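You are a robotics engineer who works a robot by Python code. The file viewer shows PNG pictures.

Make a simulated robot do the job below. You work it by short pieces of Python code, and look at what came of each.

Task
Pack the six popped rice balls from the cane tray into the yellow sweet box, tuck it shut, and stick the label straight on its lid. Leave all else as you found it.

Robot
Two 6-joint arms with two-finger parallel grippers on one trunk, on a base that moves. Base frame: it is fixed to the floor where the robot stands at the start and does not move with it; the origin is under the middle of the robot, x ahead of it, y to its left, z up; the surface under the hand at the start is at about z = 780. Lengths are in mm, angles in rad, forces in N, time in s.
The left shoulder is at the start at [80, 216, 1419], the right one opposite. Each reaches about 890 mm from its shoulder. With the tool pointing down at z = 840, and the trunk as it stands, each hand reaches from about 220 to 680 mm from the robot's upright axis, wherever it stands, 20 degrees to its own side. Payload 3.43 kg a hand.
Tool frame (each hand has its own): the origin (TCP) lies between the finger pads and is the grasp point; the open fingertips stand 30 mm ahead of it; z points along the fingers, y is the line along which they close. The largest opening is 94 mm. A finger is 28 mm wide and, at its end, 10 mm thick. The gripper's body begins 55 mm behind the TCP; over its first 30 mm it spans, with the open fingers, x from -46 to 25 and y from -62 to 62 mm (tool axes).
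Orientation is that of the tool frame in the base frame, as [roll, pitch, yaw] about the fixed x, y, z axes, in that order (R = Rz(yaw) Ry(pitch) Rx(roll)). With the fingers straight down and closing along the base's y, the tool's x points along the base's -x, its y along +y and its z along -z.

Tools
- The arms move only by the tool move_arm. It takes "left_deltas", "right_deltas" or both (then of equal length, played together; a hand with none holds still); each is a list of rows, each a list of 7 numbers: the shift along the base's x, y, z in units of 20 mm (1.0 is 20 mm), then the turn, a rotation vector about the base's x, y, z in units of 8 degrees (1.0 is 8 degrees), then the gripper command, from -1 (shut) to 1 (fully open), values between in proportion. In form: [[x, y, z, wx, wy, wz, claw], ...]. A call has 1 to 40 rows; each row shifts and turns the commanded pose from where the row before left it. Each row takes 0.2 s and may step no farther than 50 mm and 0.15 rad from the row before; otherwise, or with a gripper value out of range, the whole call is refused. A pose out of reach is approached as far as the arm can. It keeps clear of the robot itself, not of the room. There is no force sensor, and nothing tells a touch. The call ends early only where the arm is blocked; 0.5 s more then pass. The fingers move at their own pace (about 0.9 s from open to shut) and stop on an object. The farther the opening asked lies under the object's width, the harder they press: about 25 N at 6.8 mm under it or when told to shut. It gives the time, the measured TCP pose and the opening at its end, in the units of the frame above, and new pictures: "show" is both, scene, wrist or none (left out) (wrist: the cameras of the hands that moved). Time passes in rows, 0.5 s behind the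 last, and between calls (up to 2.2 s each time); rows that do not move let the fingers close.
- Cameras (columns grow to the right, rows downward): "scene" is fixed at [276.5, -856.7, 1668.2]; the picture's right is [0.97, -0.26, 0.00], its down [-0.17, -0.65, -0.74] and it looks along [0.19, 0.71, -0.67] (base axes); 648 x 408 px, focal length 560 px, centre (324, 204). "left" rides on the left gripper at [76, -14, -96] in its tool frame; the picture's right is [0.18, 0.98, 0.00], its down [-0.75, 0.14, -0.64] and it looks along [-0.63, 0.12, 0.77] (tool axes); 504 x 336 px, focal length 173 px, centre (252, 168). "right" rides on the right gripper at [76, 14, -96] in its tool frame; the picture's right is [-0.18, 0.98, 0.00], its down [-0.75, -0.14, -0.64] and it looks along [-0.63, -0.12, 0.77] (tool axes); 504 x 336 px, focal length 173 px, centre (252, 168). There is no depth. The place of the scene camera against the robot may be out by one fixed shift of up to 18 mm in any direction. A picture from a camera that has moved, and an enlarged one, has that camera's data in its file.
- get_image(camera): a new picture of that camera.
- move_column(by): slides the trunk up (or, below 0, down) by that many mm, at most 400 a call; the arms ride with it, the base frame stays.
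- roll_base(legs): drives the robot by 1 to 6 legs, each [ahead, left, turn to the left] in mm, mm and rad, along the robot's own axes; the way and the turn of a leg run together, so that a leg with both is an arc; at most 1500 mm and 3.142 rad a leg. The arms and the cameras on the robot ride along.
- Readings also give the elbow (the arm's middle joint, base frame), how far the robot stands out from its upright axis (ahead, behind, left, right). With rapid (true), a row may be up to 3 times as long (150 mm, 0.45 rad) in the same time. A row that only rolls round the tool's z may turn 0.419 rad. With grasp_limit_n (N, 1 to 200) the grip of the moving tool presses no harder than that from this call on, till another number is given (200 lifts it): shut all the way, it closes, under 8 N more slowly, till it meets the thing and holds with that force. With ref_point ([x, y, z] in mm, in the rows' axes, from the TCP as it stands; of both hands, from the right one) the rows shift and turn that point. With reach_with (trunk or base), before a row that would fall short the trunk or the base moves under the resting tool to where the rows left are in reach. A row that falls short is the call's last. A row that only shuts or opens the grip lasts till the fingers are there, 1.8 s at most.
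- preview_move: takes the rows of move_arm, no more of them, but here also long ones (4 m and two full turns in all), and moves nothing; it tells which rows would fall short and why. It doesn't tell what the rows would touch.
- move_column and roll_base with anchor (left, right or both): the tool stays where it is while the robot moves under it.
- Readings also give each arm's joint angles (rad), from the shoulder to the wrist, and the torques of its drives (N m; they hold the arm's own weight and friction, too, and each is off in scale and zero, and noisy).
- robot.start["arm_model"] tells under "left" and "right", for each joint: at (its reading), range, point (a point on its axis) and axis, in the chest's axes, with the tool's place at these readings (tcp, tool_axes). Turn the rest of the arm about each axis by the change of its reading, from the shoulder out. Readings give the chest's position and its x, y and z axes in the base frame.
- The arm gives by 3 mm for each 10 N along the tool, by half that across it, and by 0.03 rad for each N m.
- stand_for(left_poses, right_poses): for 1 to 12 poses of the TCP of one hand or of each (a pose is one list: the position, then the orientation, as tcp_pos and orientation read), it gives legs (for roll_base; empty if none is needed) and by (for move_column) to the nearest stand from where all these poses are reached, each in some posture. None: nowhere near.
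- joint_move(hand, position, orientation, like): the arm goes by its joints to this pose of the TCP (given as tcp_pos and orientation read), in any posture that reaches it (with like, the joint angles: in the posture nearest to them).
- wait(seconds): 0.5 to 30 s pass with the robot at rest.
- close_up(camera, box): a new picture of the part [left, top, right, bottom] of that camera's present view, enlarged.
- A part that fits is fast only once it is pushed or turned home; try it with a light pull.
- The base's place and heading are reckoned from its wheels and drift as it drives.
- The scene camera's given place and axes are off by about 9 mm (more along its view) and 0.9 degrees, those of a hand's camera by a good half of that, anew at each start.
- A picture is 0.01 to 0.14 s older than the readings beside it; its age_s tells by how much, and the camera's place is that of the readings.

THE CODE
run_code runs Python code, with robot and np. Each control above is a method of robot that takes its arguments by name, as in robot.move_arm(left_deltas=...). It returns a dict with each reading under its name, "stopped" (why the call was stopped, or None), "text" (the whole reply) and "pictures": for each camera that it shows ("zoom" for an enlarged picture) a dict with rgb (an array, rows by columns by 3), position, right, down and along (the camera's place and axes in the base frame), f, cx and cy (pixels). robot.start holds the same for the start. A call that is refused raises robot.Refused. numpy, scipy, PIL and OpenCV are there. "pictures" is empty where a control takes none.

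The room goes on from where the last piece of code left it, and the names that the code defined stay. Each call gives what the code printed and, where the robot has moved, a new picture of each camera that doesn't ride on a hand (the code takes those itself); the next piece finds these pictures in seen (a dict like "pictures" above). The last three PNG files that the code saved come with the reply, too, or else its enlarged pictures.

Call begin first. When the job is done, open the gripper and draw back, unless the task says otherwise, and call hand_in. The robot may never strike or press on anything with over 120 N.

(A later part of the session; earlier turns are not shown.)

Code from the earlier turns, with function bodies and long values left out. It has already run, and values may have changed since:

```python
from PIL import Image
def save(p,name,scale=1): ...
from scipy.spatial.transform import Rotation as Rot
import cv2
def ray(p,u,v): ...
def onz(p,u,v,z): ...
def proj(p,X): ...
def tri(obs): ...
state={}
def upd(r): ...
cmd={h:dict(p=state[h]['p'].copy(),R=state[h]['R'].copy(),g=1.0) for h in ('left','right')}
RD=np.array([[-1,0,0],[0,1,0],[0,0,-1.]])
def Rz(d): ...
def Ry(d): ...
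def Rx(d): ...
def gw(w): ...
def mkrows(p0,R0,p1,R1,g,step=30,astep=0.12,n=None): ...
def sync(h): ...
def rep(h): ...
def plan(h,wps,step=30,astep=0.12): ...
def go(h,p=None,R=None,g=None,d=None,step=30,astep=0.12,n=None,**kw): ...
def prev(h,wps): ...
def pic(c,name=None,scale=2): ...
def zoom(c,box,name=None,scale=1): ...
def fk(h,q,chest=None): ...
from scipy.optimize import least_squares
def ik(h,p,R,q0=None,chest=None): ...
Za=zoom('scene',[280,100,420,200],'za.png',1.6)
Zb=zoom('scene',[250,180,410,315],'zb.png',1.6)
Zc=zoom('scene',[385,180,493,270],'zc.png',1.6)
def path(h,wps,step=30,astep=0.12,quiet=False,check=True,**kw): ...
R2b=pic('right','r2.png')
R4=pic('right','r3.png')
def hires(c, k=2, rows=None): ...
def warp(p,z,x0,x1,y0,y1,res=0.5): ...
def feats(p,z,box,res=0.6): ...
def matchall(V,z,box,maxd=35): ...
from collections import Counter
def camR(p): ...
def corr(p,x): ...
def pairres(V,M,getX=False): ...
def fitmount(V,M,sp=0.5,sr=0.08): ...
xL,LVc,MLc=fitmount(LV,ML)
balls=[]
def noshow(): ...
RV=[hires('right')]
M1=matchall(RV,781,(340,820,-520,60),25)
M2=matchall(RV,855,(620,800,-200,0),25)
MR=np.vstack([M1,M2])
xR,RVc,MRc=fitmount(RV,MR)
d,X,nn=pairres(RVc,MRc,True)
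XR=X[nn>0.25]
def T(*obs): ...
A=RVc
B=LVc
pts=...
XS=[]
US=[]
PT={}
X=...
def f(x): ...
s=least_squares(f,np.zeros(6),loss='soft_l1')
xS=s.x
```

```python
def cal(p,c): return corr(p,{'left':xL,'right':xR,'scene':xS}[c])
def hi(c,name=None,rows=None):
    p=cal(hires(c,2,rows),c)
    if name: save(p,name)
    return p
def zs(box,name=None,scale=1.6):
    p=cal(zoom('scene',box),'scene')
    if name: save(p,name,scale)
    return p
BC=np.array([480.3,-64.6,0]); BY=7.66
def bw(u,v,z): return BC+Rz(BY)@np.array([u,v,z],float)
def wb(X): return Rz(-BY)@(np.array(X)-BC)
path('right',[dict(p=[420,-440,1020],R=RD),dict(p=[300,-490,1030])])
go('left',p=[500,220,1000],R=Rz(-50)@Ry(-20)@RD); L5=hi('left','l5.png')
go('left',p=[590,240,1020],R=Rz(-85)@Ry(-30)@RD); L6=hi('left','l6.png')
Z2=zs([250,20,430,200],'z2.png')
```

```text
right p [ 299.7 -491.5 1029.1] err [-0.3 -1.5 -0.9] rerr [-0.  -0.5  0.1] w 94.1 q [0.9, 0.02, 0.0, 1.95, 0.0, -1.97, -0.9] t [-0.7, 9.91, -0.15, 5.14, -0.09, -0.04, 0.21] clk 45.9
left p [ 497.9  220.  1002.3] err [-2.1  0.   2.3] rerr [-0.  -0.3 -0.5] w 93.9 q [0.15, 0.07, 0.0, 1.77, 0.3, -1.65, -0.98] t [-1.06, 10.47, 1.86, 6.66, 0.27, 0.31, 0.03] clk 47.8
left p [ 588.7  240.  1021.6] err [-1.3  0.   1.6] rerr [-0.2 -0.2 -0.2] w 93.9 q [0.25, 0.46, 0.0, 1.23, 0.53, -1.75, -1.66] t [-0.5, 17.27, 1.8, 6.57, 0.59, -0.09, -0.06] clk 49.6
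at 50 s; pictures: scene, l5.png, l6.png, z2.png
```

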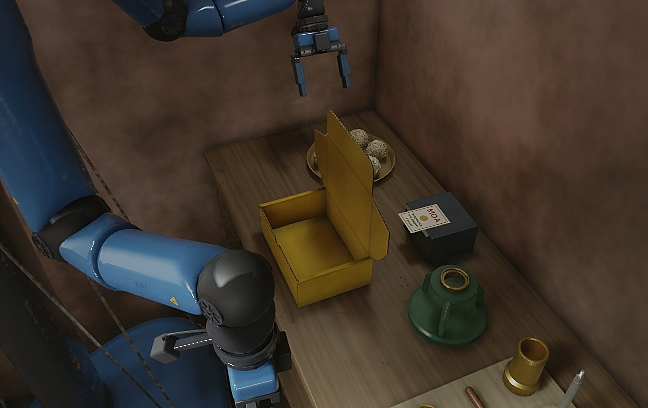

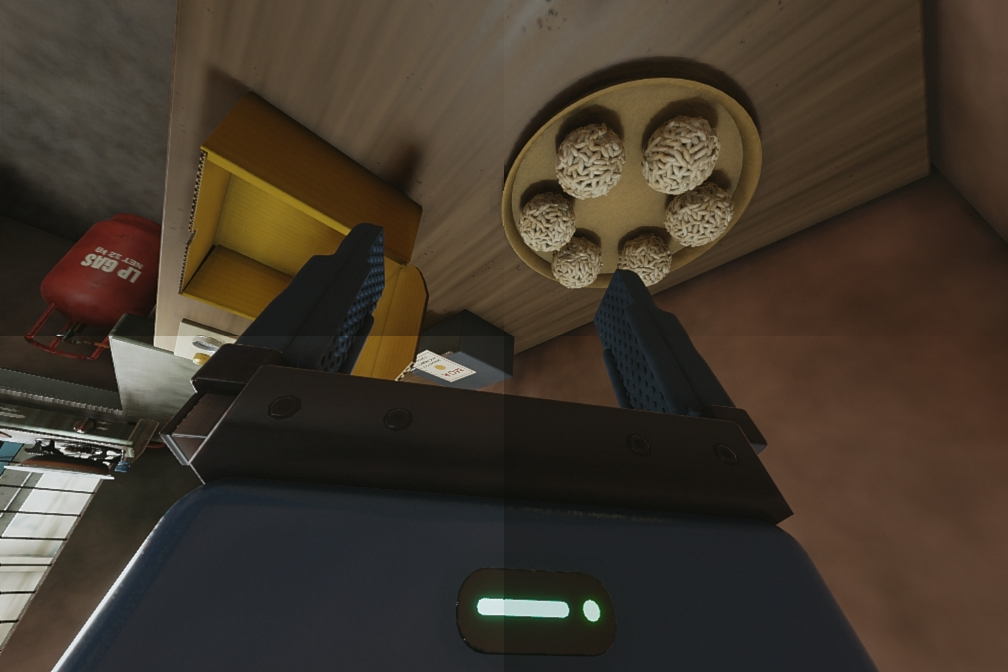

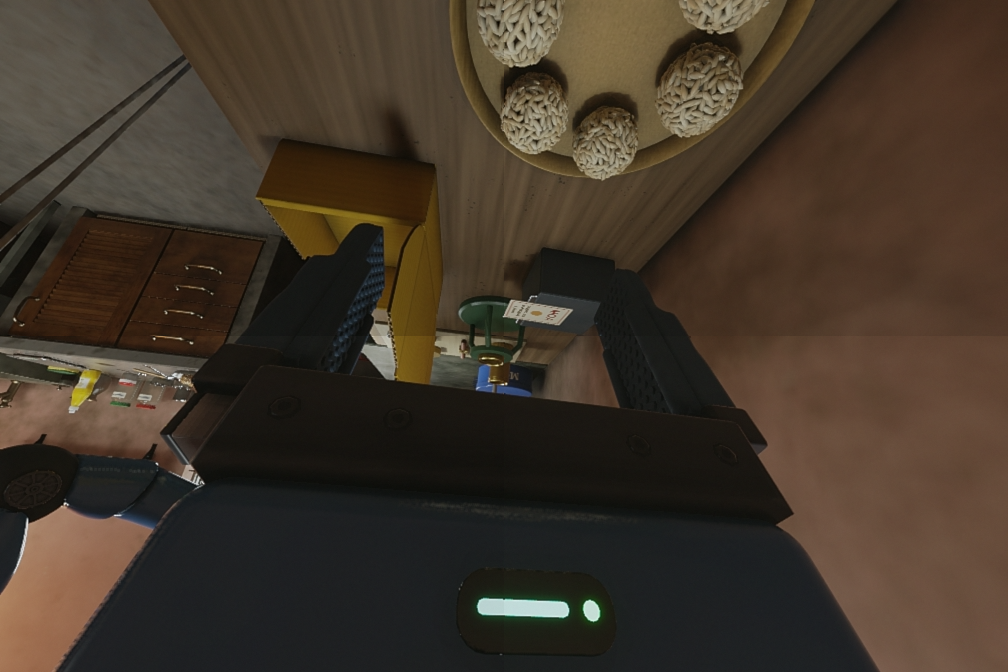

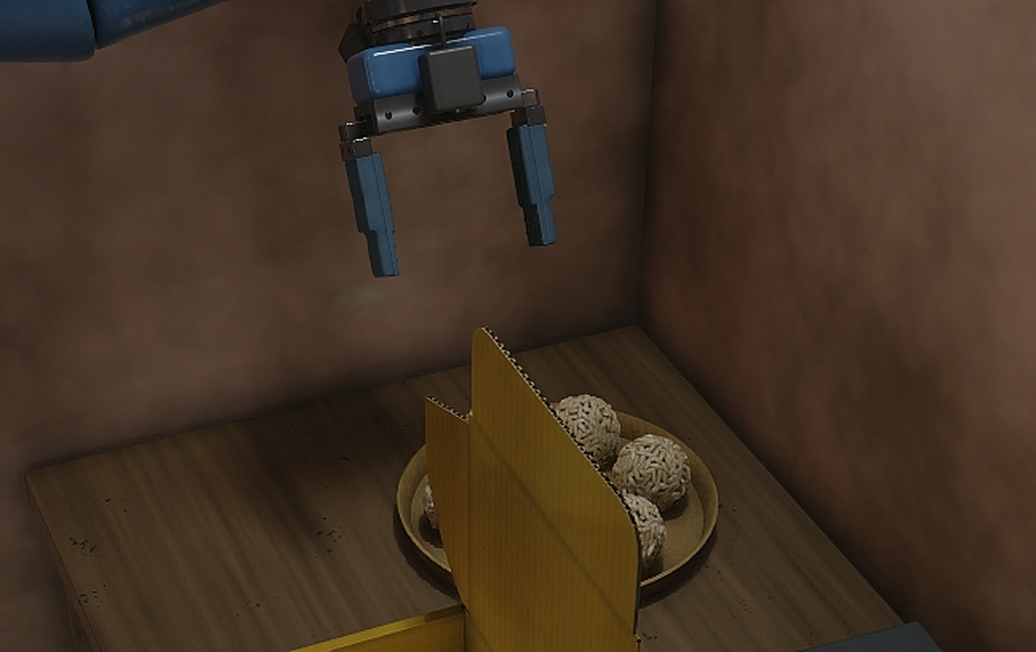

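```python
Zac,Zbc,Zcc=[cal(p,'scene') for p in (Za,Zb,Zc)]
R4c=corr(R4,xR)
def TB(n,*o):
    X,r=T(*o); print(n,'world',X,'box',wb(X),r); return X
TB('Lwing tip',(R4c,820,290),(Zac,288,193),(L5,415,362),(L6,388,310))
TB('Lwing crease top',(LVc[0],165,316),(Zac,368,224))
for k in PT: print(k,wb(PT[k]))
def onplane(p,u,v,P0,n,s=None):
    s=s or {504:2,1008:1,648:1.6}[p['rgb'].shape[1]]
    o,d=ray(p,u/s,v/s); return o+d*((np.array(P0)-o)@n)/(d@n)
Uax=Rz(BY)[:,0];Vax=Rz(BY)[:,1]
print('flap pts (on V=-103)',[wb(onplane(A[4],u,v,bw(0,-103,0),Vax)) for u,v in [(856,306),(950,420),(980,455)]])
print('flap pts (on U=74)',[wb(onplane(Zac,u,v,bw(74,0,0),Uax)) for u,v in [(370,228),(371,95),(388,69),(630,370),(662,440),(662,620)]])
TB('flap top R',(A[4],984,478),(Zac,638,368))
TB('flap top L',(A[4],893,545),(Zac,392,68))
print('wing outline R',[wb(onplane(Zbc,u,v,bw(74,0,0),Uax)) for u,v in [(712,372),(730,381),(748,385),(772,376),(795,358),(802,256),(727,97),(722,75)]])
# tray rim
rim=[(LVc[3],412,220),(LVc[3],674,200),(LVc[3],545,86),(LVc[4],378,150),(LVc[4],668,150),(LVc[4],520,306),(LVc[2],259,100),(LVc[2],557,170),(L5,503,215),(L5,763,150),(L5,660,78),(L6,450,15),(L6,560,175),(Zac,235,380),(Zac,812,385),(Zac,700,525)]
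def f(x): return [np.linalg.norm(onplane(p,u,v,[0,0,x[2]],np.array([0,0,1.]))[:2]-x[:2])-x[3] for p,u,v in rim]
s=least_squares(f,[651,221,800,110]); print('rim',s.x,s.fun)
Zg=zs([300,18,372,105],'zg.png')
Rl=state['left']['R'];Pl=state['left']['p']
```

```text
Lwing tip world [535.7 114.9 975.1] box [ 78.8 170.5 975.1] [array([ 1., -0.]), array([ 2.8, -0.1]), array([-1.5, -2. ]), array([0.1, 0.8])]
Lwing crease top world [ 542.8   46.2 1008.3] box [  76.7  101.4 1008.3] [array([-0.2, -1.3]), array([ 0.8, -0.8])]
labFR [182.1 -83.8 853.7]
labFL [185.8 -25.7 856.6]
labBR [272.5 -88.7 853.3]
labBL [275.3 -31.2 856.9]
FRt [ -77.  -115.7  857.9]
FRb [ -77.5 -116.7  786.6]
BRb [  76.1 -116.5  784.6]
FLt [-77.  116.7 857.5]
BLb [ 78.1 116.2 783.7]
Rwt [  76.  -172.4  977.8]
Rwl [  76.  -171.7  925.3]
Rct [  76.4 -106.  1007.2]
BRt [  76.8 -115.4  857.3]
boardc [ 266.8 -373.7  790.5]
flap pts (on V=-103) [array([  76. , -103. , 1008.4]), array([  79.2, -103. , 1059.6]), array([  79.8, -103. , 1071.2])]
flap pts (on U=74) [array([  74. ,   94.6, 1011.5]), array([  74. ,   93.5, 1060.4]), array([  74. ,   80.9, 1076.9]), array([  74. ,  -78.3, 1078. ]), array([  74. ,  -98. , 1068.9]), array([  74. , -104.5, 1011.6])]
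flap top R world [ 565.5 -132.2 1075.2] box [  75.4  -78.3 1075.2] [array([-1.6,  7.3]), array([-2.3,  5.6])]
flap top L world [ 544.    26.8 1075.3] box [  75.3   82.1 1075.3] [array([-0.5,  1.3]), array([-1. ,  1.7])]
wing outline R [array([  74. , -113.3,  858.8]), array([  74. , -128.1,  868.4]), array([  74. , -142.1,  880.3]), array([  74. , -159.1,  902.7]), array([  74. , -174. ,  927.5]), array([  74. , -171.8,  978.7]), array([  74. , -109.8, 1003.8]), array([  74. , -105. , 1010.7])]
rim [654.7 221.  800.5 111.9] [-0.4  0.4  0.5 -0.  -0.9  1.2  0.4  0.3 -2.1  0.9 -1.1 -1.2  0.8  1.4
 -1.8  1.7]
at 50 s; pictures: zg.png
```

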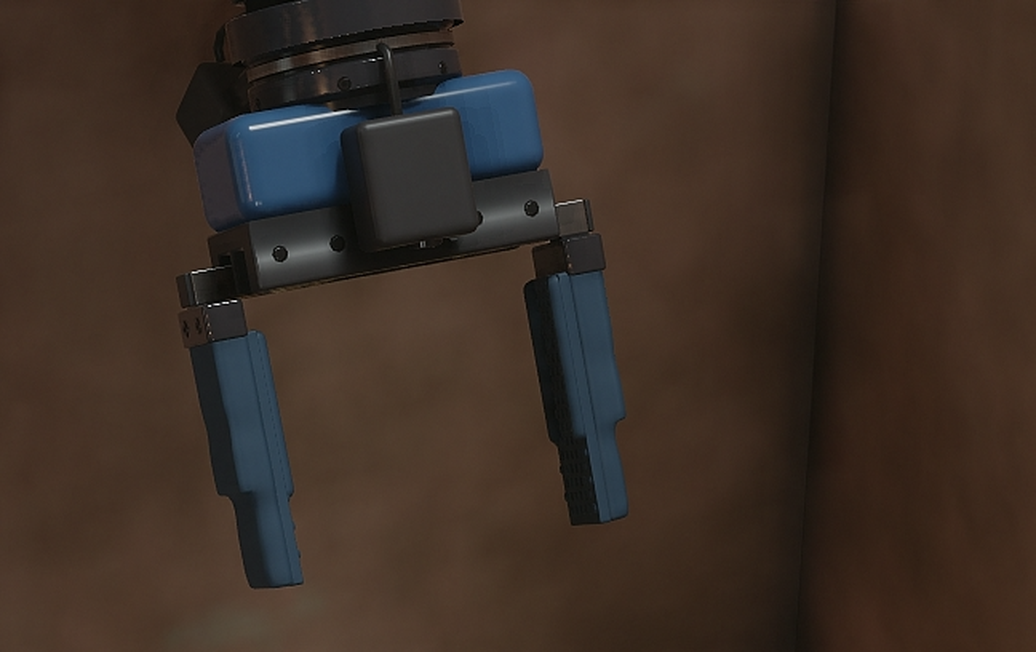

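```python
def tl(p,u,v,axis,val,P=Pl,R=Rl):
    e=np.zeros(3);e[axis]=val
    return R.T@(onplane(p,u,v,P+R@e,R[:,axis])-P)
for n,(u,v) in dict(tipin=(302,584),tipout=(272,588),stepin=(293,493),stepout=(250,499),topin=(264,332),topout=(215,342)).items(): print(n,tl(Zg,u,v,0,-10),tl(Zg,u,v,0,-14))
print('inner face pts (y=+47)')
for n,(u,v) in dict(tipnear=(599,523),tipfar=(571,523),stepnear=(586,436),stepfar=(550,441),topnear=(552,277),topfar=(524,284)).items(): print(n,tl(Zg,u,v,1,47),tl(Zg,u,v,1,-47))
# own camera
for n,(u,v) in dict(tipnear=(383,226),tipfar=(383,283),stepnear=(355,270)).items(): print(n,tl(L6,u,v,1,-47,L6['tcp'],L6['R']))
for n,(u,v) in dict(tipnear=(615,270),tipfar=(595,316)).items(): print(n,tl(L6,u,v,1,47,L6['tcp'],L6['R']))
for n,(u,v) in dict(tipout=(360,224),step=(335,254),step2=(313,257)).items(): print(n,tl(L6,u,v,0,10,L6['tcp'],L6['R']),tl(L6,u,v,0,14,L6['tcp'],L6['R']))
```

```text
tipin [-10.  -48.2  30.4] [-14.  -49.3  30.2]
tipout [-10.  -57.5  29.8] [-14.  -58.6  29.6]
stepin [-10.  -45.7   3.8] [-14.  -46.8   3.8]
stepout [-10.  -59.    3.1] [-14.  -60.1   3. ]
topin [-10.  -45.2 -43.3] [-14.  -46.3 -43.2]
topout [-10.  -60.5 -43.1] [-14.  -61.5 -43. ]
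inner face pts (y=+47)
tipnear [-11.4  47.   30.2] [-279.6  -47.    18.7]
tipfar [14.4 47.  29.6] [-259.5  -47.    18.2]
stepnear [-13.3  47.    4. ] [-281.1  -47.    -1.8]
stepfar [20.6 47.   4.2] [-254.6  -47.    -1.7]
topnear [ -7.5  47.  -43.7] [-276.6  -47.   -39.1]
topfar [ 19.2  47.  -43.6] [-255.7  -47.   -39.1]
tipnear [ 14.4 -47.   30.2]
tipfar [ -9.9 -47.   27.7]
stepnear [ 14.1 -47.   -3.6]
tipnear [15.  47.  26.6]
tipfar [-8.4 47.  25.9]
tipout [ 10.  -58.1  37.8] [ 14.  -55.3  29.3]
step [ 10.  -58.5  11. ] [ 14.  -55.7   4.2]
step2 [ 10.  -64.    6.7] [ 14.  -60.9   0.1]
at 50 s; pictures: none, as the robot has not moved
```

```python
print('inner side wall R',wb(onz(A[3],798,238,858)),wb(onz(A[4],893,45,858)),' L',wb(onz(R4c,655/2,100/2,858)), wb(onz(LVc[0],300,150,858)),wb(onz(LVc[0],316,150,858)))
print(wb(onz(Zbc,340/1.6,88/1.6,858)),wb(onz(Zbc,338/1.6,76/1.6,858)),wb(onz(Zbc,540/1.6,435/1.6,858)),wb(onz(Zbc,534/1.6,418/1.6,858)))
def boxpts(x0,x1,y0,y1,z0,z1,st=4):
    g=np.meshgrid(*[np.linspace(a,b,max(2,int(abs(b-a)/st)+1)) for a,b in((x0,x1),(y0,y1),(z0,z1))],indexing='ij')
    P=np.stack([a.ravel() for a in g],1); m=np.zeros(len(P),bool)
    for k,(a,b) in enumerate(((x0,x1),(y0,y1),(z0,z1))): m|=np.isclose(P[:,k],a)|np.isclose(P[:,k],b)
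    return P[m]
def handpts(w,h='left'):
    s=-1 if h=='left' else 1; P=[]
    for k in (1,-1):
        P+=[boxpts(-14,14,k*w/2,k*(w/2+10),4,30,3),boxpts(-16,16,k*w/2,k*(w/2+14),-43,4,5),boxpts(-16,16,k*w/2,k*(w/2+19),-66,-43,6)]
    F=np.vstack(P)
    Bd=np.vstack([boxpts(-20,25,-52,52,-75,-55,8),boxpts(-27,27,-54,54,-108,-75,8),boxpts(-46,-20,-20,20,-105,-58,8),boxpts(-38,38,-38,38,-160,-108,10),boxpts(-48,48,-48,48,-250,-160,12),boxpts(60,108,s*14-22,s*14+22,-130,-80,8),boxpts(30,90,s*14-10,s*14+10,-145,-120,8)])
    return F,Bd
def lidclear(W):
    b=(W-BC)@Rz(BY); half=np.where(b[:,2]<1008,172,104)
    return np.sqrt(np.maximum(abs(b[:,0]-76)-3,0)**2+np.maximum(abs(b[:,1])-half,0)**2+np.maximum(b[:,2]-1078,0)**2).min()
def clear(k,R,rest,w=60,dz=21):
    c=np.r_[balls[k][:2],807]; P=c-R[:,2]*dz; F,Bd=handpts(w); W=F@R.T+P
    cb=min([np.linalg.norm(W-np.r_[balls[j][:2],807],axis=1).min()-26.5 for j in rest]+[99])
    rr=np.linalg.norm(W[:,:2]-[654.7,221],axis=1); zz=W[:,2]
    cr=min(np.hypot(rr-r0,zz-z0).min() for r0,z0 in[(100,784),(103,790),(106,795),(109,800),(112,800)])
    return cb,cr,lidclear(np.vstack([W,Bd@R.T+P])),P
order=[0,2,1,3,5,4]; CH=[0,0.5,1400]; grasp={}
for n,k in enumerate(order):
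    rest=order[n+1:]; best=[]
    for tilt in (0,12,20):
      for yaw in range(-100,70,5):
        R=Ry(-tilt)@Rz(yaw)@RD; cb,cr,cl,P=clear(k,R,rest)
        best.append((min(cb,cr,cl-15,7)-abs(yaw)*0.01+ (0.3 if tilt==12 else 0),tilt,yaw,cb,cr,cl,P,R))
    best.sort(key=lambda a:-a[0])
    for b in best:
        q,e=ik('left',b[6],b[7],q0=[0,0.4,0,1.2,0,-1.6,np.radians(b[2])],chest=CH)
        if e<0.5 and q[3]>0.35: break
    grasp[k]=b; print(k,np.round(b[:6],1),b[6],np.round(q,2).tolist())
```

```text
inner side wall R [ -34.4 -111.5  858. ] [ -23.2 -109.2  858. ]  L [-20.7  99.2 858. ] [ 42.7 104.7 858. ] [ 42.  115.9 858. ]
[ -1.7 107.3 858. ] [  0.4 115.3 858. ] [  -2.4 -115.7  858. ] [  -1.  -106.6  858. ]
0 [ 1.4  0.  25.   1.7  3.9 38.8] [586.5 224.5 828. ] [0.02, 0.45, 0.0, 1.05, 0.0, -1.5, 0.42]
2 [  6.9  12.  -40.   13.8   8.1 110.3] [618.2 281.1 827.5] [0.13, 0.43, 0.0, 1.07, 0.03, -1.29, -0.83]
1 [  1.2   0.  -10.   29.6   1.3  25.1] [617.6 163.8 828. ] [-0.1, 0.59, 0.0, 0.82, 0.0, -1.41, -0.08]
3 [  6.4  20.  -60.   31.4   7.1 115.8] [684.8 278.  826.7] [0.12, 0.6, 0.0, 0.76, 0.05, -1.01, -1.18]
5 [  6.6  12.  -75.    7.7  14.2  64. ] [678.  158.5 827.5] [-0.1, 0.7, 0.0, 0.61, -0.02, -1.1, -1.2]
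4 [ 7.  20.   0.  99.  14.6 71.8] [714.  216.4 826.7] [0.0, 0.78, 0.0, 0.42, 0.0, -0.85, -0.0]
at 50 s; pictures: none, as the robot has not moved
```

```python
go('left',p=[590,228,1030],R=Rz(20)@RD)
def column(by,**kw):
    r=robot.move_column(by=by,**kw); upd(r)
    for h in('left','right'): sync(h)
    print('chest',r['chest position'],r['stopped'],state['left']['p'],state['right']['p'])
column(-105)
def fix(h,P,R,it=1):
    # trim the residual error of the pose
    for _ in range(it):
        e=np.array(P)-state[h]['p']
        if np.linalg.norm(e)<0.9: break
        sync(h); go(h,p=P,R=R,quiet=True,check=False)
b=grasp[0]; P,R=b[6],b[7]
go('left',p=P+[0,0,55],R=R,g=gw(60)); go('left',n=3)
Lh=hi('left','l.png')
def mark(p,Xs,name,col=(255,0,0),rad=None):
    im=np.asarray(p['rgb']).copy()
    for X in Xs:
        u=proj(p,X); r=3 if rad is None else int(rad*p['f']/np.linalg.norm(np.array(X)-p['position']))
        cv2.circle(im,(int(round(u[0])),int(round(u[1]))),r,col,1)
    Image.fromarray(im).save(name)
mark(Lh,[np.r_[x[:2],807] for x in balls],'l.png',rad=26)
```

```text
left p [ 589.   226.3 1031.2] err [-1.  -1.7  1.2] rerr [ 0.3 -0.1 -0.3] w 93.9 q [0.02, 0.45, 0.0, 1.37, -0.0, -1.82, 0.32] t [-0.95, 16.5, 1.74, 6.89, -0.08, 0.01, -0.07] clk 53.3
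chest [0.6, 0.6, 1401.2] None [589.3 227.3 927.1] [ 300.9 -490.3  924.4]
left p [585.1 224.7 881.3] err [-1.4  0.2 -1.7] rerr [-0.1  0.2  0.2] w 60.1 q [0.02, 0.44, 0.0, 1.25, 0.0, -1.69, 0.42] t [-1.74, 15.59, 1.81, 6.76, -0.03, 0.12, 0.02] clk 56.0
left p [585.2 224.3 881. ] err [-1.3 -0.2 -2. ] rerr [-0.1  0.1  0.2] w 60.1 q [0.02, 0.44, 0.0, 1.25, 0.0, -1.68, 0.42] t [-1.12, 16.38, 1.8, 6.84, -0.08, 0.01, -0.03] clk 56.7
at 57 s; pictures: scene, l.png
```

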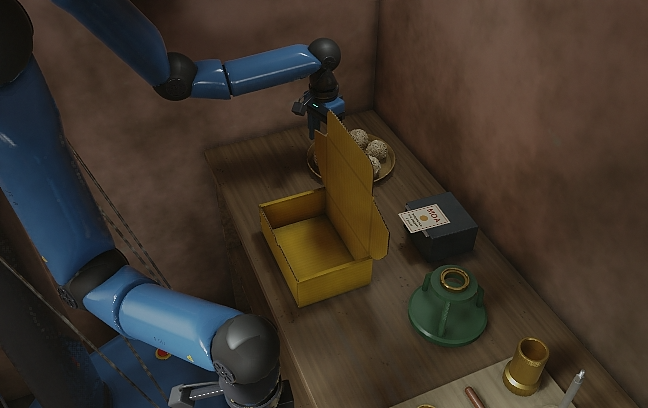

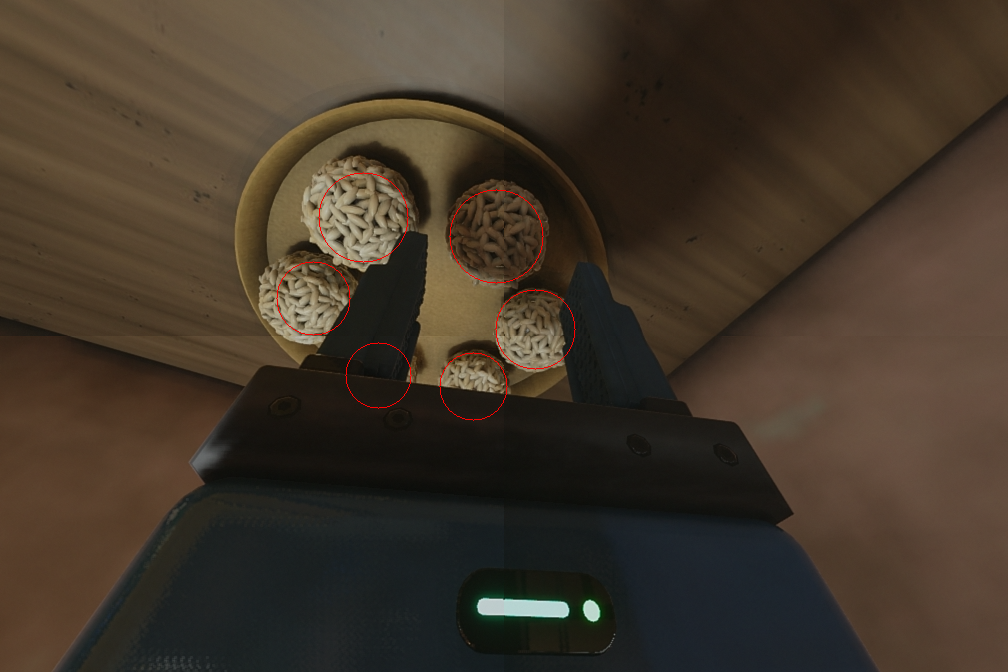

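```python
go('left',p=P+[1,0,1.5],step=12)
La=pic('left','la.png')
go('left',g=-1,n=1,grasp_limit_n=5); go('left',n=2)
go('left',d=[0,0,70],step=15)
Lb=pic('left','lb.png')
```

```text
left p [587.3 224.2 829.7] err [-0.2 -0.3  0.2] rerr [-0.1  0.2  0.2] w 60.1 q [0.02, 0.46, 0.0, 1.05, 0.0, -1.51, 0.42] t [-1.13, 15.69, 1.75, 6.85, -0.07, -0.07, -0.02] clk 58.2
left p [586.9 224.4 829.4] err [-0.6 -0.1 -0.1] rerr [-0.1 -0.2  0.1] w 52.9 q [0.02, 0.45, 0.0, 1.06, 0.0, -1.5, 0.42] t [-1.32, 16.26, 1.78, 6.53, -0.08, 0.08, -0.01] clk 60.3
left p [586.9 224.4 829.4] err [-0.6 -0.1 -0.1] rerr [-0.1 -0.3  0.1] w 52.9 q [0.02, 0.45, 0.0, 1.06, 0.0, -1.5, 0.42] t [-1.24, 15.99, 1.84, 6.55, -0.05, 0.08, -0.02] clk 60.8
left p [586.2 225.  897.6] err [-1.3  0.5 -1.9] rerr [-0.1 -0.2  0.1] w 52.9 q [0.02, 0.43, 0.0, 1.3, 0.0, -1.73, 0.42] t [-1.19, 16.67, 1.83, 6.66, -0.09, 0.13, -0.01] clk 62.3
at 62 s; pictures: scene, la.png, lb.png
```

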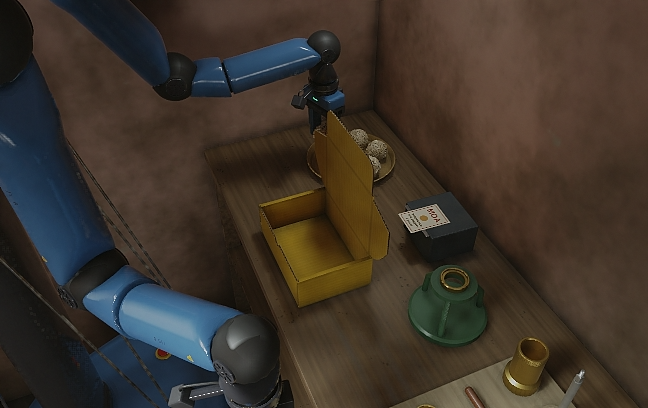

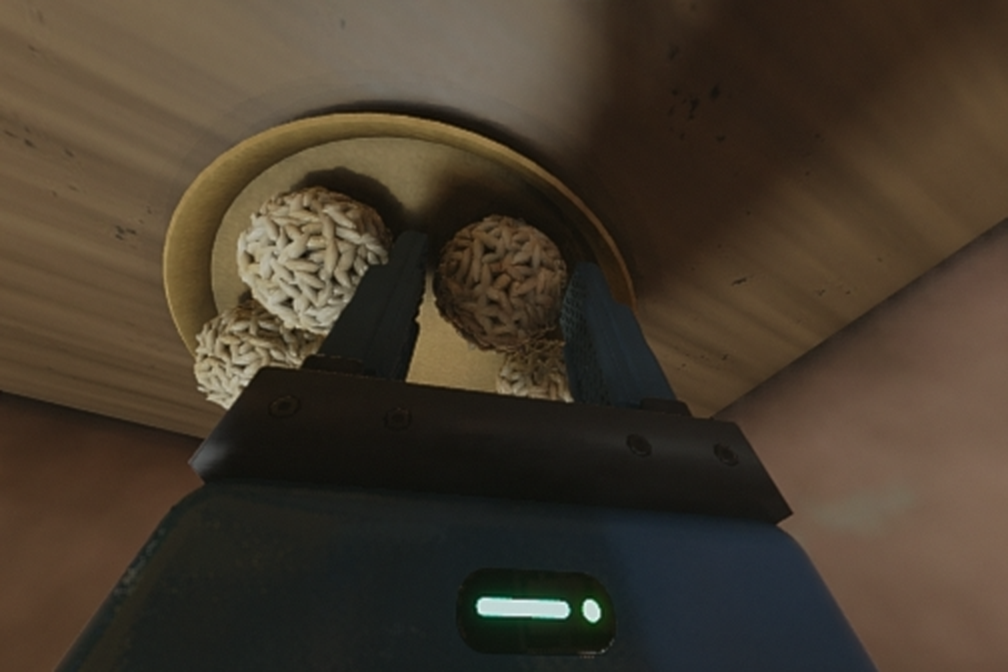

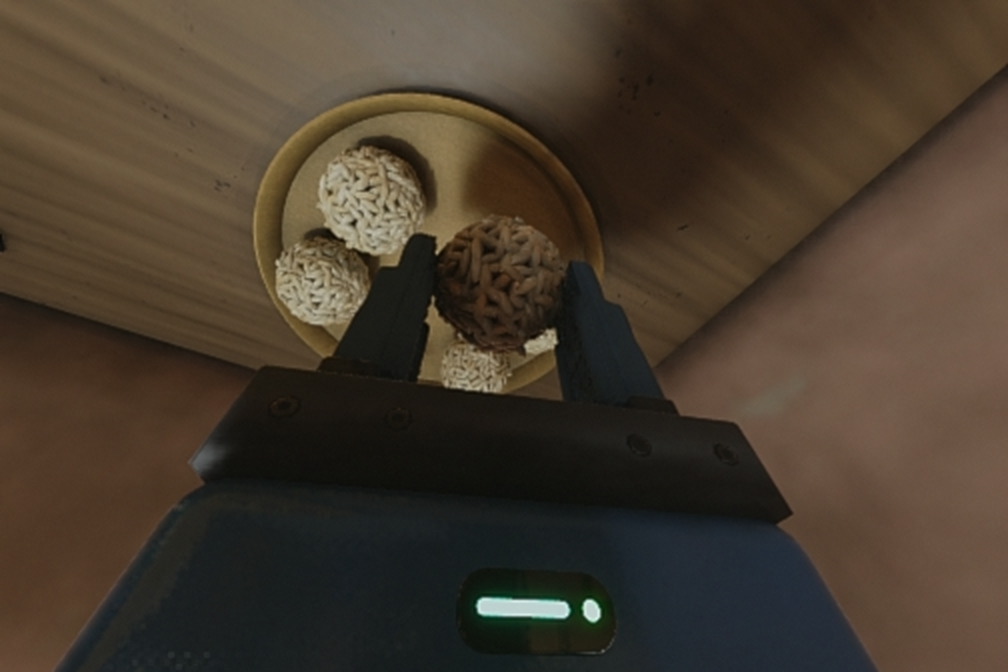

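```python
def pathclear(h,wps,w=60):
    p,R=cmd[h]['p'],cmd[h]['R']; F,Bd=handpts(w,h); H=np.vstack([F,Bd]); m=1e9
    for wp in wps:
        p1=np.array(wp.get('p',p),float)+wp.get('d',0); R1=wp.get('R',R); rv=Rot.from_matrix(R1@R.T).as_rotvec()
        for t in np.linspace(0,1,8): m=min(m,lidclear(H@(Rot.from_rotvec(rv*t).as_matrix()@R).T+p+(p1-p)*t))
        p,R=p1,R1
    return m
def place(u,v,yaw=0,tilt=15,wopen=59):
    R=Rz(BY)@Ry(-tilt)@Rz(yaw)@RD; P=bw(u,v,810.5)-R[:,2]*22; c=cmd['left']['p']
    wps=[dict(p=[c[0],max(c[1],225),930]),dict(p=[455,225,930],R=R),dict(p=bw(-15,v,930)),dict(p=np.r_[P[:2],905])]
    m=pathclear('left',wps+[dict(p=P)]); print('lid clearance',round(m,1)); assert m>5
    path('left',wps,step=30,quiet=True)
    assert state['left']['w']>48
    go('left',p=P+[0,0,12],step=15,quiet=True)
    e=cmd['left']['p']-state['left']['p']
    go('left',p=P+e,step=5)
    go('left',g=gw(wopen),n=3,quiet=True)
    go('left',d=[0,0,30],step=10,quiet=True)
    go('left',p=bw(-10,v,925),step=20)
place(31,-62)
Lp=hi('left','l.png')
```

```text
lid clearance 18.3
left p [ 513.4 -123.   832.6] err [ 1.  -0.7 -1.2] rerr [-0.1  0.2  0.3] w 52.9 q [-0.74, 0.48, 0.0, 0.99, -0.21, -1.31, 0.91] t [-1.14, 17.06, 1.84, 7.21, -0.32, 0.27, -0.03] clk 69.3
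left p [ 477.9 -127.9  924. ] err [-0.8 -0.5 -1. ] rerr [-0.1  0.2  0.3] w 59.1 q [-0.79, 0.4, 0.0, 1.41, -0.21, -1.66, 0.9] t [-0.64, 15.88, 1.85, 6.64, -0.28, 0.16, -0.06] clk 72.8
at 73 s; pictures: scene, l.png
```

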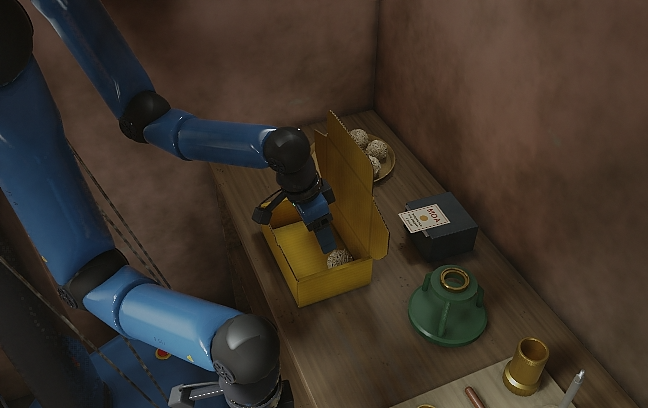

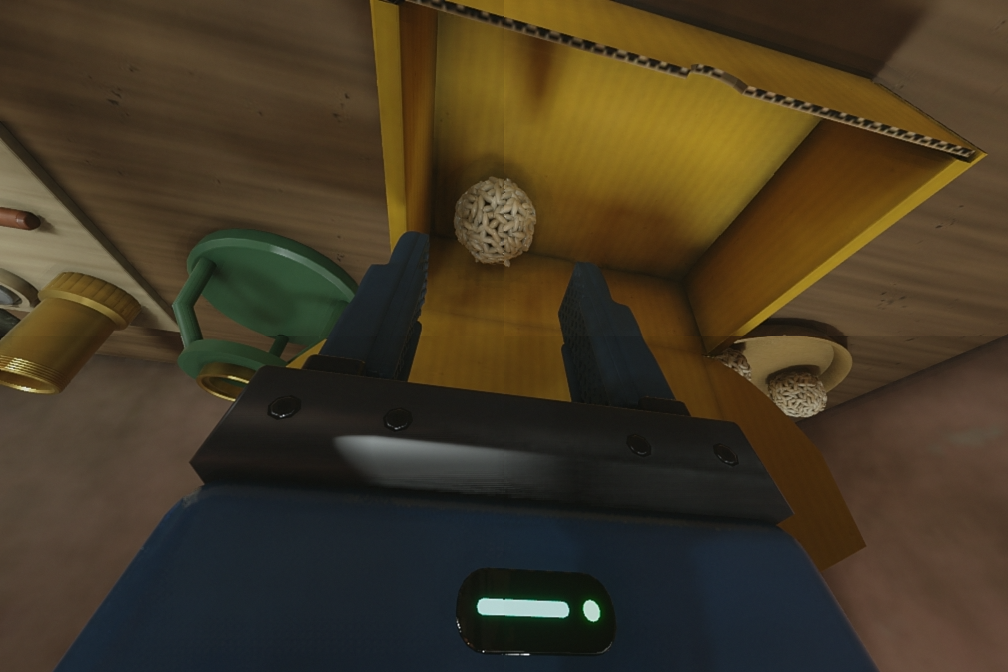

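```python
print(wb(onz(Lp,496,220,810)))
def hover(k):
    b=grasp[k]; P,R=b[6],b[7]
    wps=[dict(p=[455,cmd['left']['p'][1],930]),dict(p=[455,230,930]),dict(p=[max(P[0],600),max(P[1],225),915],R=R),dict(p=P+[0,0,55],g=gw(61))]
    m=pathclear('left',wps+[dict(p=P)]); print('lid clearance',round(m,1)); assert m>8
    path('left',wps)
    Lh=hi('left'); mark(Lh,[np.r_[x[:2],807] for x in balls],'l.png',rad=26); return Lh
def grab(k,off=(0,0,0)):
    b=grasp[k]; P,R=b[6]+off,b[7]
    go('left',p=P+[0,0,40],quiet=True); e=cmd['left']['p']-state['left']['p']; e[2]=0
    go('left',p=P+e+[0,0,1.5],step=12)
    go('left',g=-1,n=1,grasp_limit_n=5,quiet=True); go('left',n=2,quiet=True)
    go('left',d=[0,0,70],step=15)
    return pic('left','lb.png')
Lh=hover(2)
```

```text
[ 30.3 -61.8 810. ]
lid clearance 43.0
left p [617.6 281.5 882.2] err [-0.6  0.4 -0.3] rerr [-0.2  0.2 -0. ] w 59.9 q [0.13, 0.42, 0.0, 1.26, 0.03, -1.48, -0.83] t [-0.59, 16.58, 1.74, 7.32, 0.0, 0.21, -0.04] clk 77.8
at 78 s; pictures: scene, l.png
```

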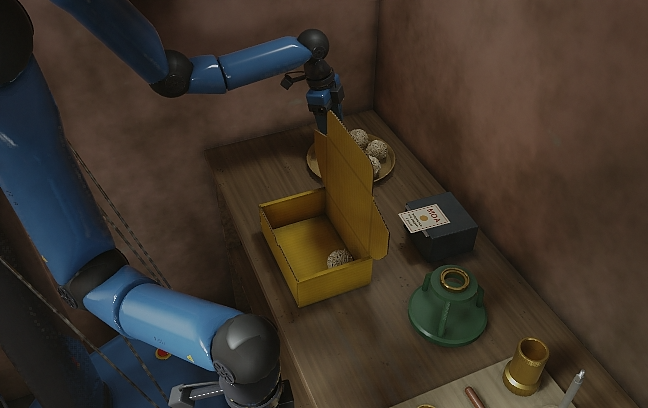

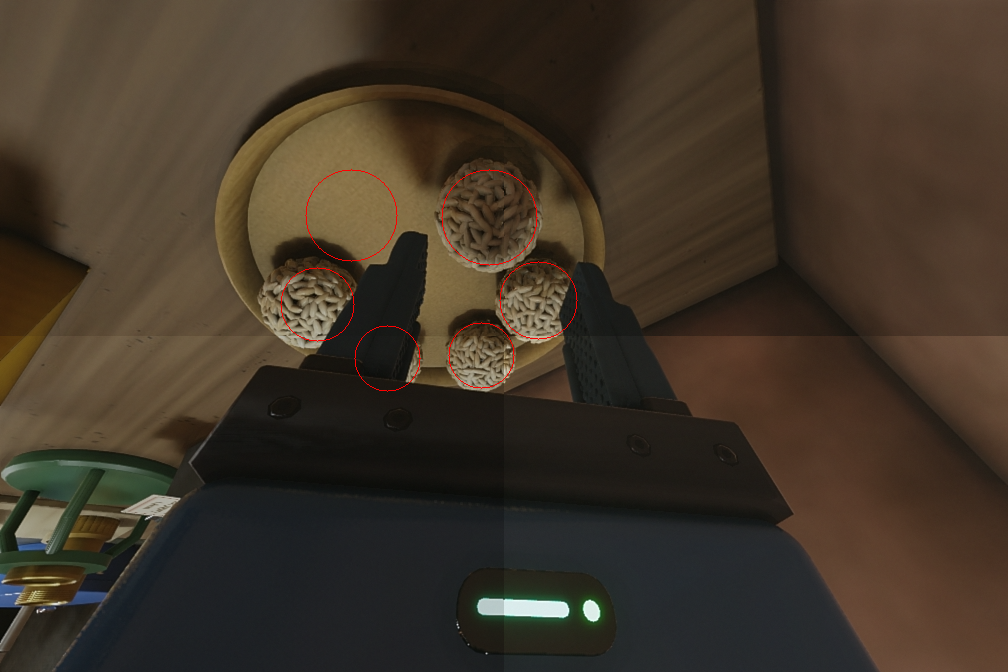

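```python
grab(2); place(31,62)
Lp=hi('left','lp.png')
Lh=hover(1)
```

```text
left p [617.6 280.5 827.6] err [-0.4  0.8 -1.4] rerr [-0.2  0.2  0.2] w 60.9 q [0.13, 0.43, 0.0, 1.07, 0.03, -1.3, -0.83] t [-1.55, 15.78, 1.84, 6.91, -0.1, 0.33, 0.01] clk 80.3
left p [618.3 280.5 899.1] err [0.3 0.8 0.1] rerr [-0.2  0.2  0.2] w 50.9 q [0.13, 0.42, 0.0, 1.31, 0.03, -1.53, -0.83] t [-1.18, 16.53, 1.86, 6.85, -0.06, 0.26, 0.0] clk 83.8
lid clearance 18.3
left p [496.3   0.7 831.3] err [-0.  -0.  -0.4] rerr [-0.   0.   0.1] w 50.9 q [-0.55, 0.2, 0.0, 1.42, -0.17, -1.41, 0.69] t [-1.41, 11.86, 1.76, 7.3, -0.32, 0.33, 0.0] clk 90.3
left p [461.5  -4.4 925.5] err [-0.6  0.1  0.5] rerr [0.  0.1 0.2] w 58.6 q [-0.6, 0.14, 0.0, 1.78, -0.18, -1.73, 0.7] t [-1.39, 11.9, 1.89, 6.68, -0.32, 0.23, 0.04] clk 93.8
lid clearance 25.1
left p [616.6 163.5 882.9] err [-1.  -0.3 -0.1] rerr [-0.1  0.1  0.1] w 61.8 q [-0.1, 0.55, 0.0, 1.06, 0.0, -1.61, -0.08] t [-0.7, 17.49, 1.81, 7.01, -0.02, -0.01, -0.04] clk 98.0
at 98 s; pictures: scene, lb.png, lp.png, l.png
```

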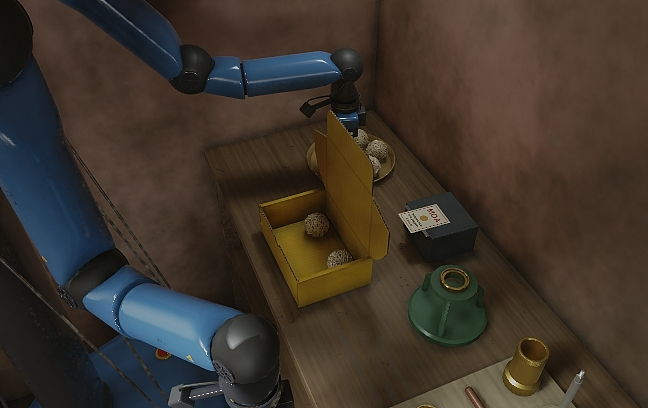

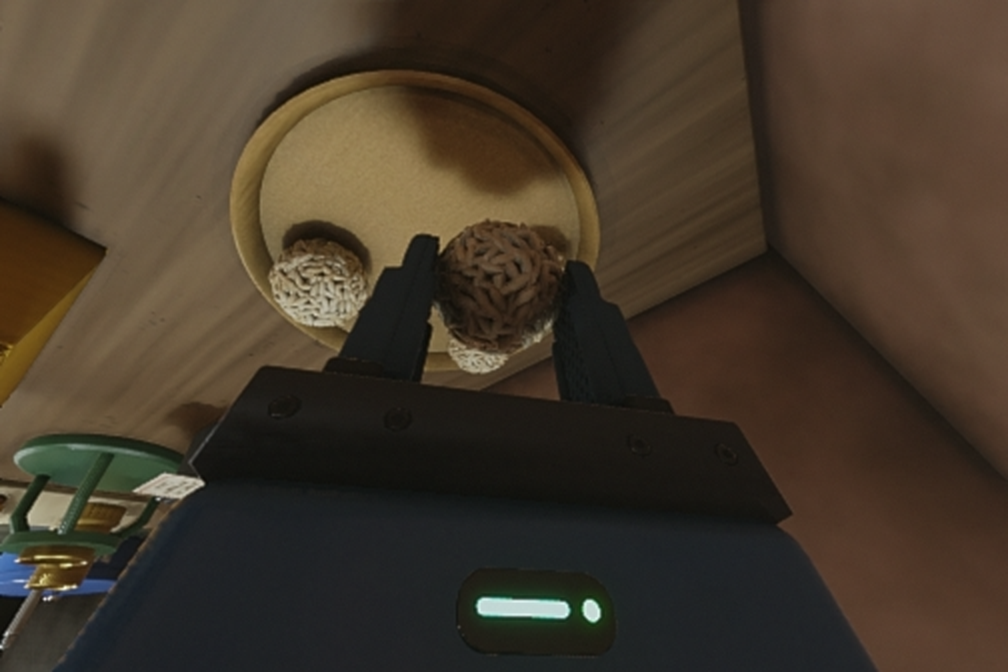

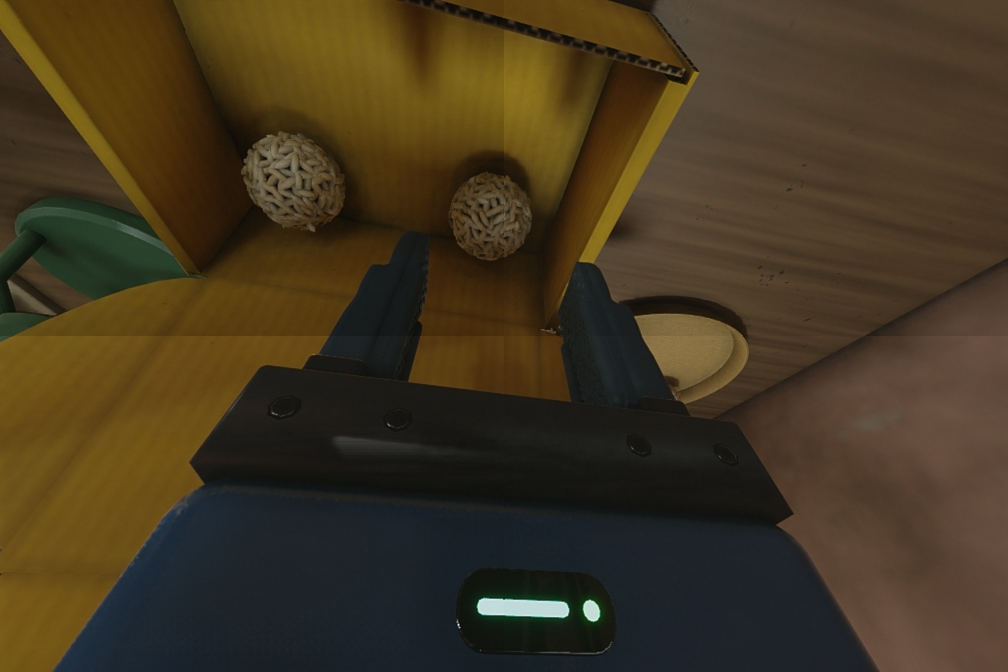

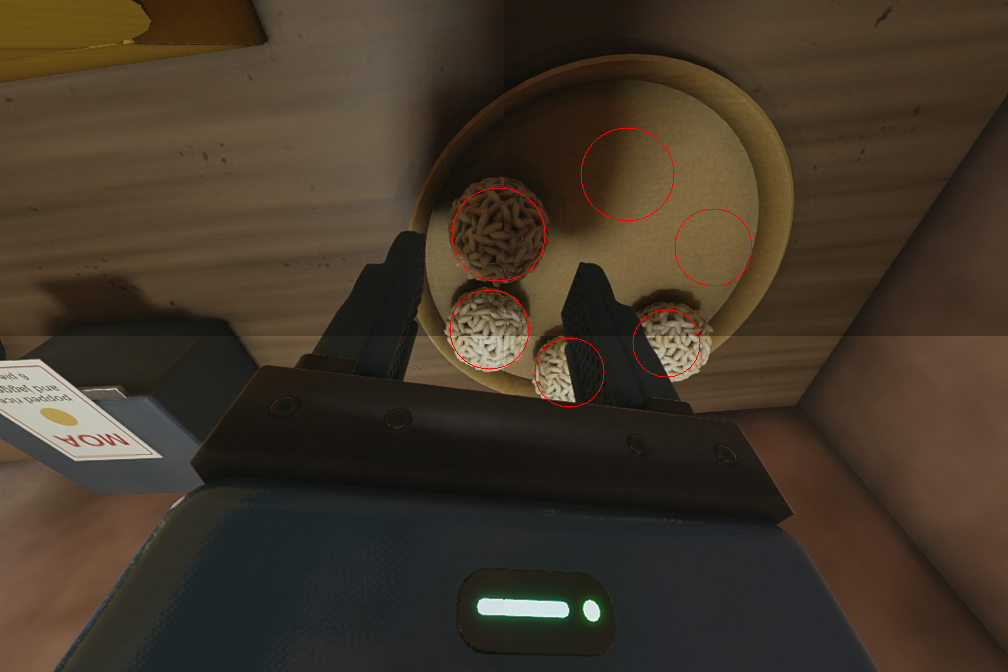

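```python
grab(1,(0,1.5,1)); place(31,0,yaw=-40,tilt=21)
Lp=hi('left','lp.png')
Lh=hover(3)
```

```text
left p [618.2 165.1 831. ] err [0.1 0.2 0.5] rerr [-0.1  0.2  0.1] w 61.8 q [-0.09, 0.59, 0.0, 0.83, 0.0, -1.42, -0.08] t [-1.01, 17.53, 1.79, 6.79, -0.02, 0.28, -0.03] clk 99.7
left p [617.  165.1 900.5] err [-1.1  0.2  0. ] rerr [-0.2  0.   0.2] w 51.1 q [-0.09, 0.55, 0.0, 1.12, 0.0, -1.67, -0.08] t [-1.18, 18.41, 1.77, 6.52, -0.08, 0.06, 0.0] clk 103.2
lid clearance 5.1
left p [503.9 -61.6 831.4] err [-0.5 -0.5  0.1] rerr [-0.2 -0.   0.2] w 51.1 q [-0.68, 0.28, 0.0, 1.28, -0.27, -1.31, 0.16] t [-0.97, 13.65, 1.78, 6.39, -0.42, 0.39, 0.02] clk 110.2
left p [468.7 -65.7 924.7] err [-1.7  0.2 -0.3] rerr [-0.2 -0.   0.2] w 59.2 q [-0.74, 0.22, 0.0, 1.66, -0.28, -1.63, 0.13] t [-1.01, 13.22, 1.78, 6.74, -0.41, 0.43, 0.0] clk 113.7
lid clearance 36.5
left p [683.9 277.2 880. ] err [-0.9 -0.8 -1.7] rerr [-0.2  0.3 -0. ] w 61.1 q [0.12, 0.55, 0.0, 1.02, 0.04, -1.23, -1.17] t [-1.37, 18.46, 1.88, 7.33, -0.11, 0.48, 0.04] clk 118.4
at 118 s; pictures: scene, lb.png, lp.png, l.png
```

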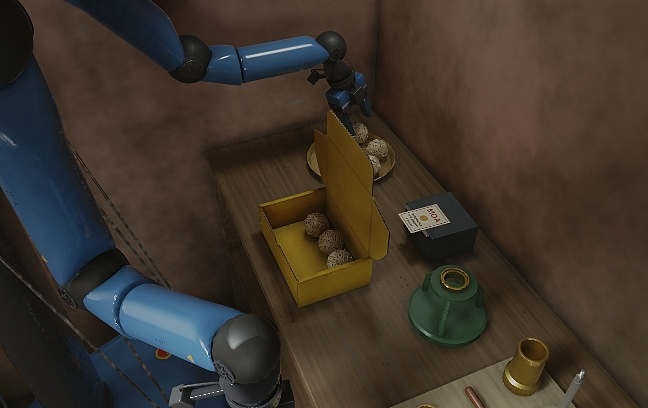

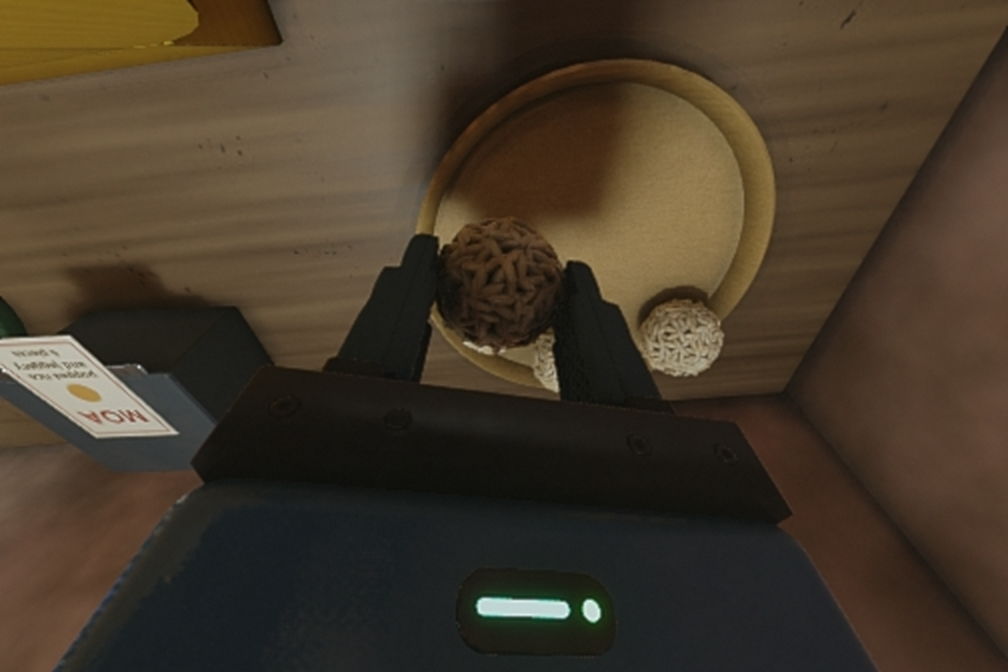

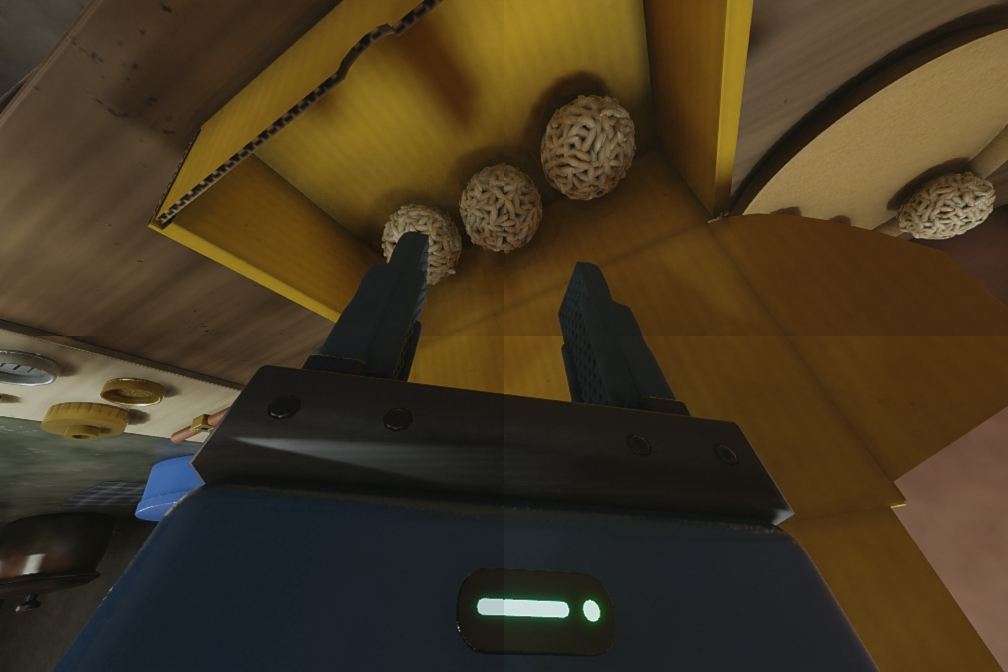

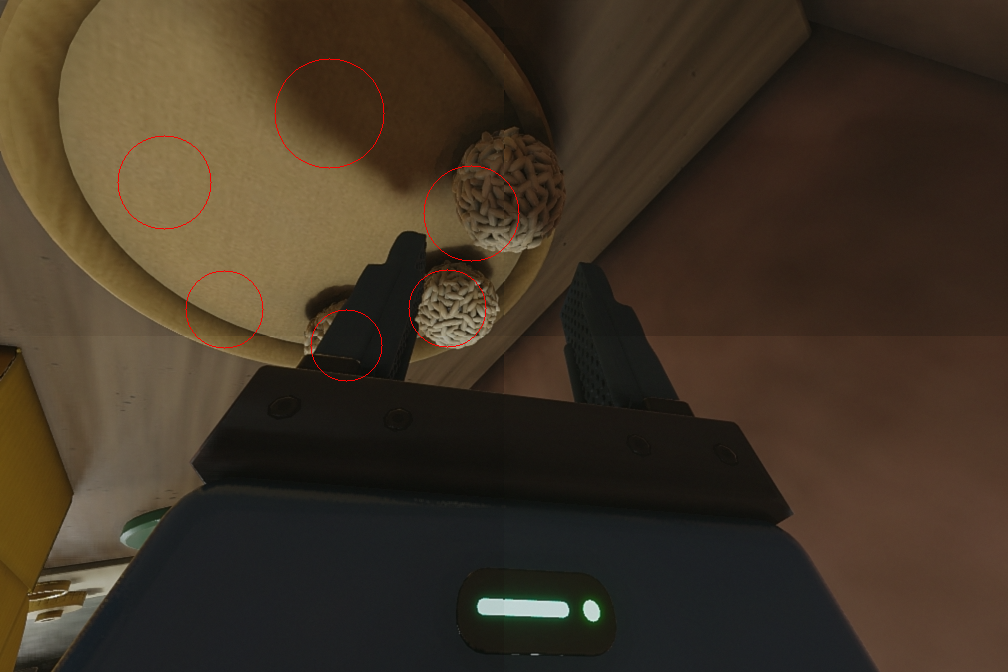

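```python
go('left',d=[0,0,40],step=15)
go('left',p=[640,250,960],R=Ry(-10)@Rz(-30)@RD)
L7=hi('left','l.png')
Z3=zs([280,100,420,200],'z.png')
go('left',p=[520,230,930],R=Ry(-25)@RD)
L8=hi('left','l2.png')
```

```text
left p [684.  277.  920.7] err [-0.8 -1.  -1. ] rerr [-0.2  0.3 -0. ] w 61.1 q [0.12, 0.54, 0.0, 1.16, 0.04, -1.36, -1.16] t [-1.04, 18.56, 1.81, 6.95, -0.03, 0.51, -0.04] clk 119.4
left p [639.1 250.6 959.9] err [-0.9  0.6 -0.1] rerr [-0.   0.2  0.5] w 61.1 q [0.07, 0.52, 0.0, 1.35, 0.01, -1.7, -0.58] t [-1.65, 18.1, 1.82, 6.78, -0.03, 0.33, -0.02] clk 120.9
left p [517.2 230.1 930.7] err [-2.8  0.1  0.7] rerr [0.1 0.  0.2] w 61.1 q [0.04, 0.01, 0.0, 1.92, 0.01, -1.49, -0.03] t [-0.78, 8.82, 1.8, 7.37, 0.0, 0.66, -0.05] clk 122.4
at 122 s; pictures: scene, l.png, z.png, l2.png
```

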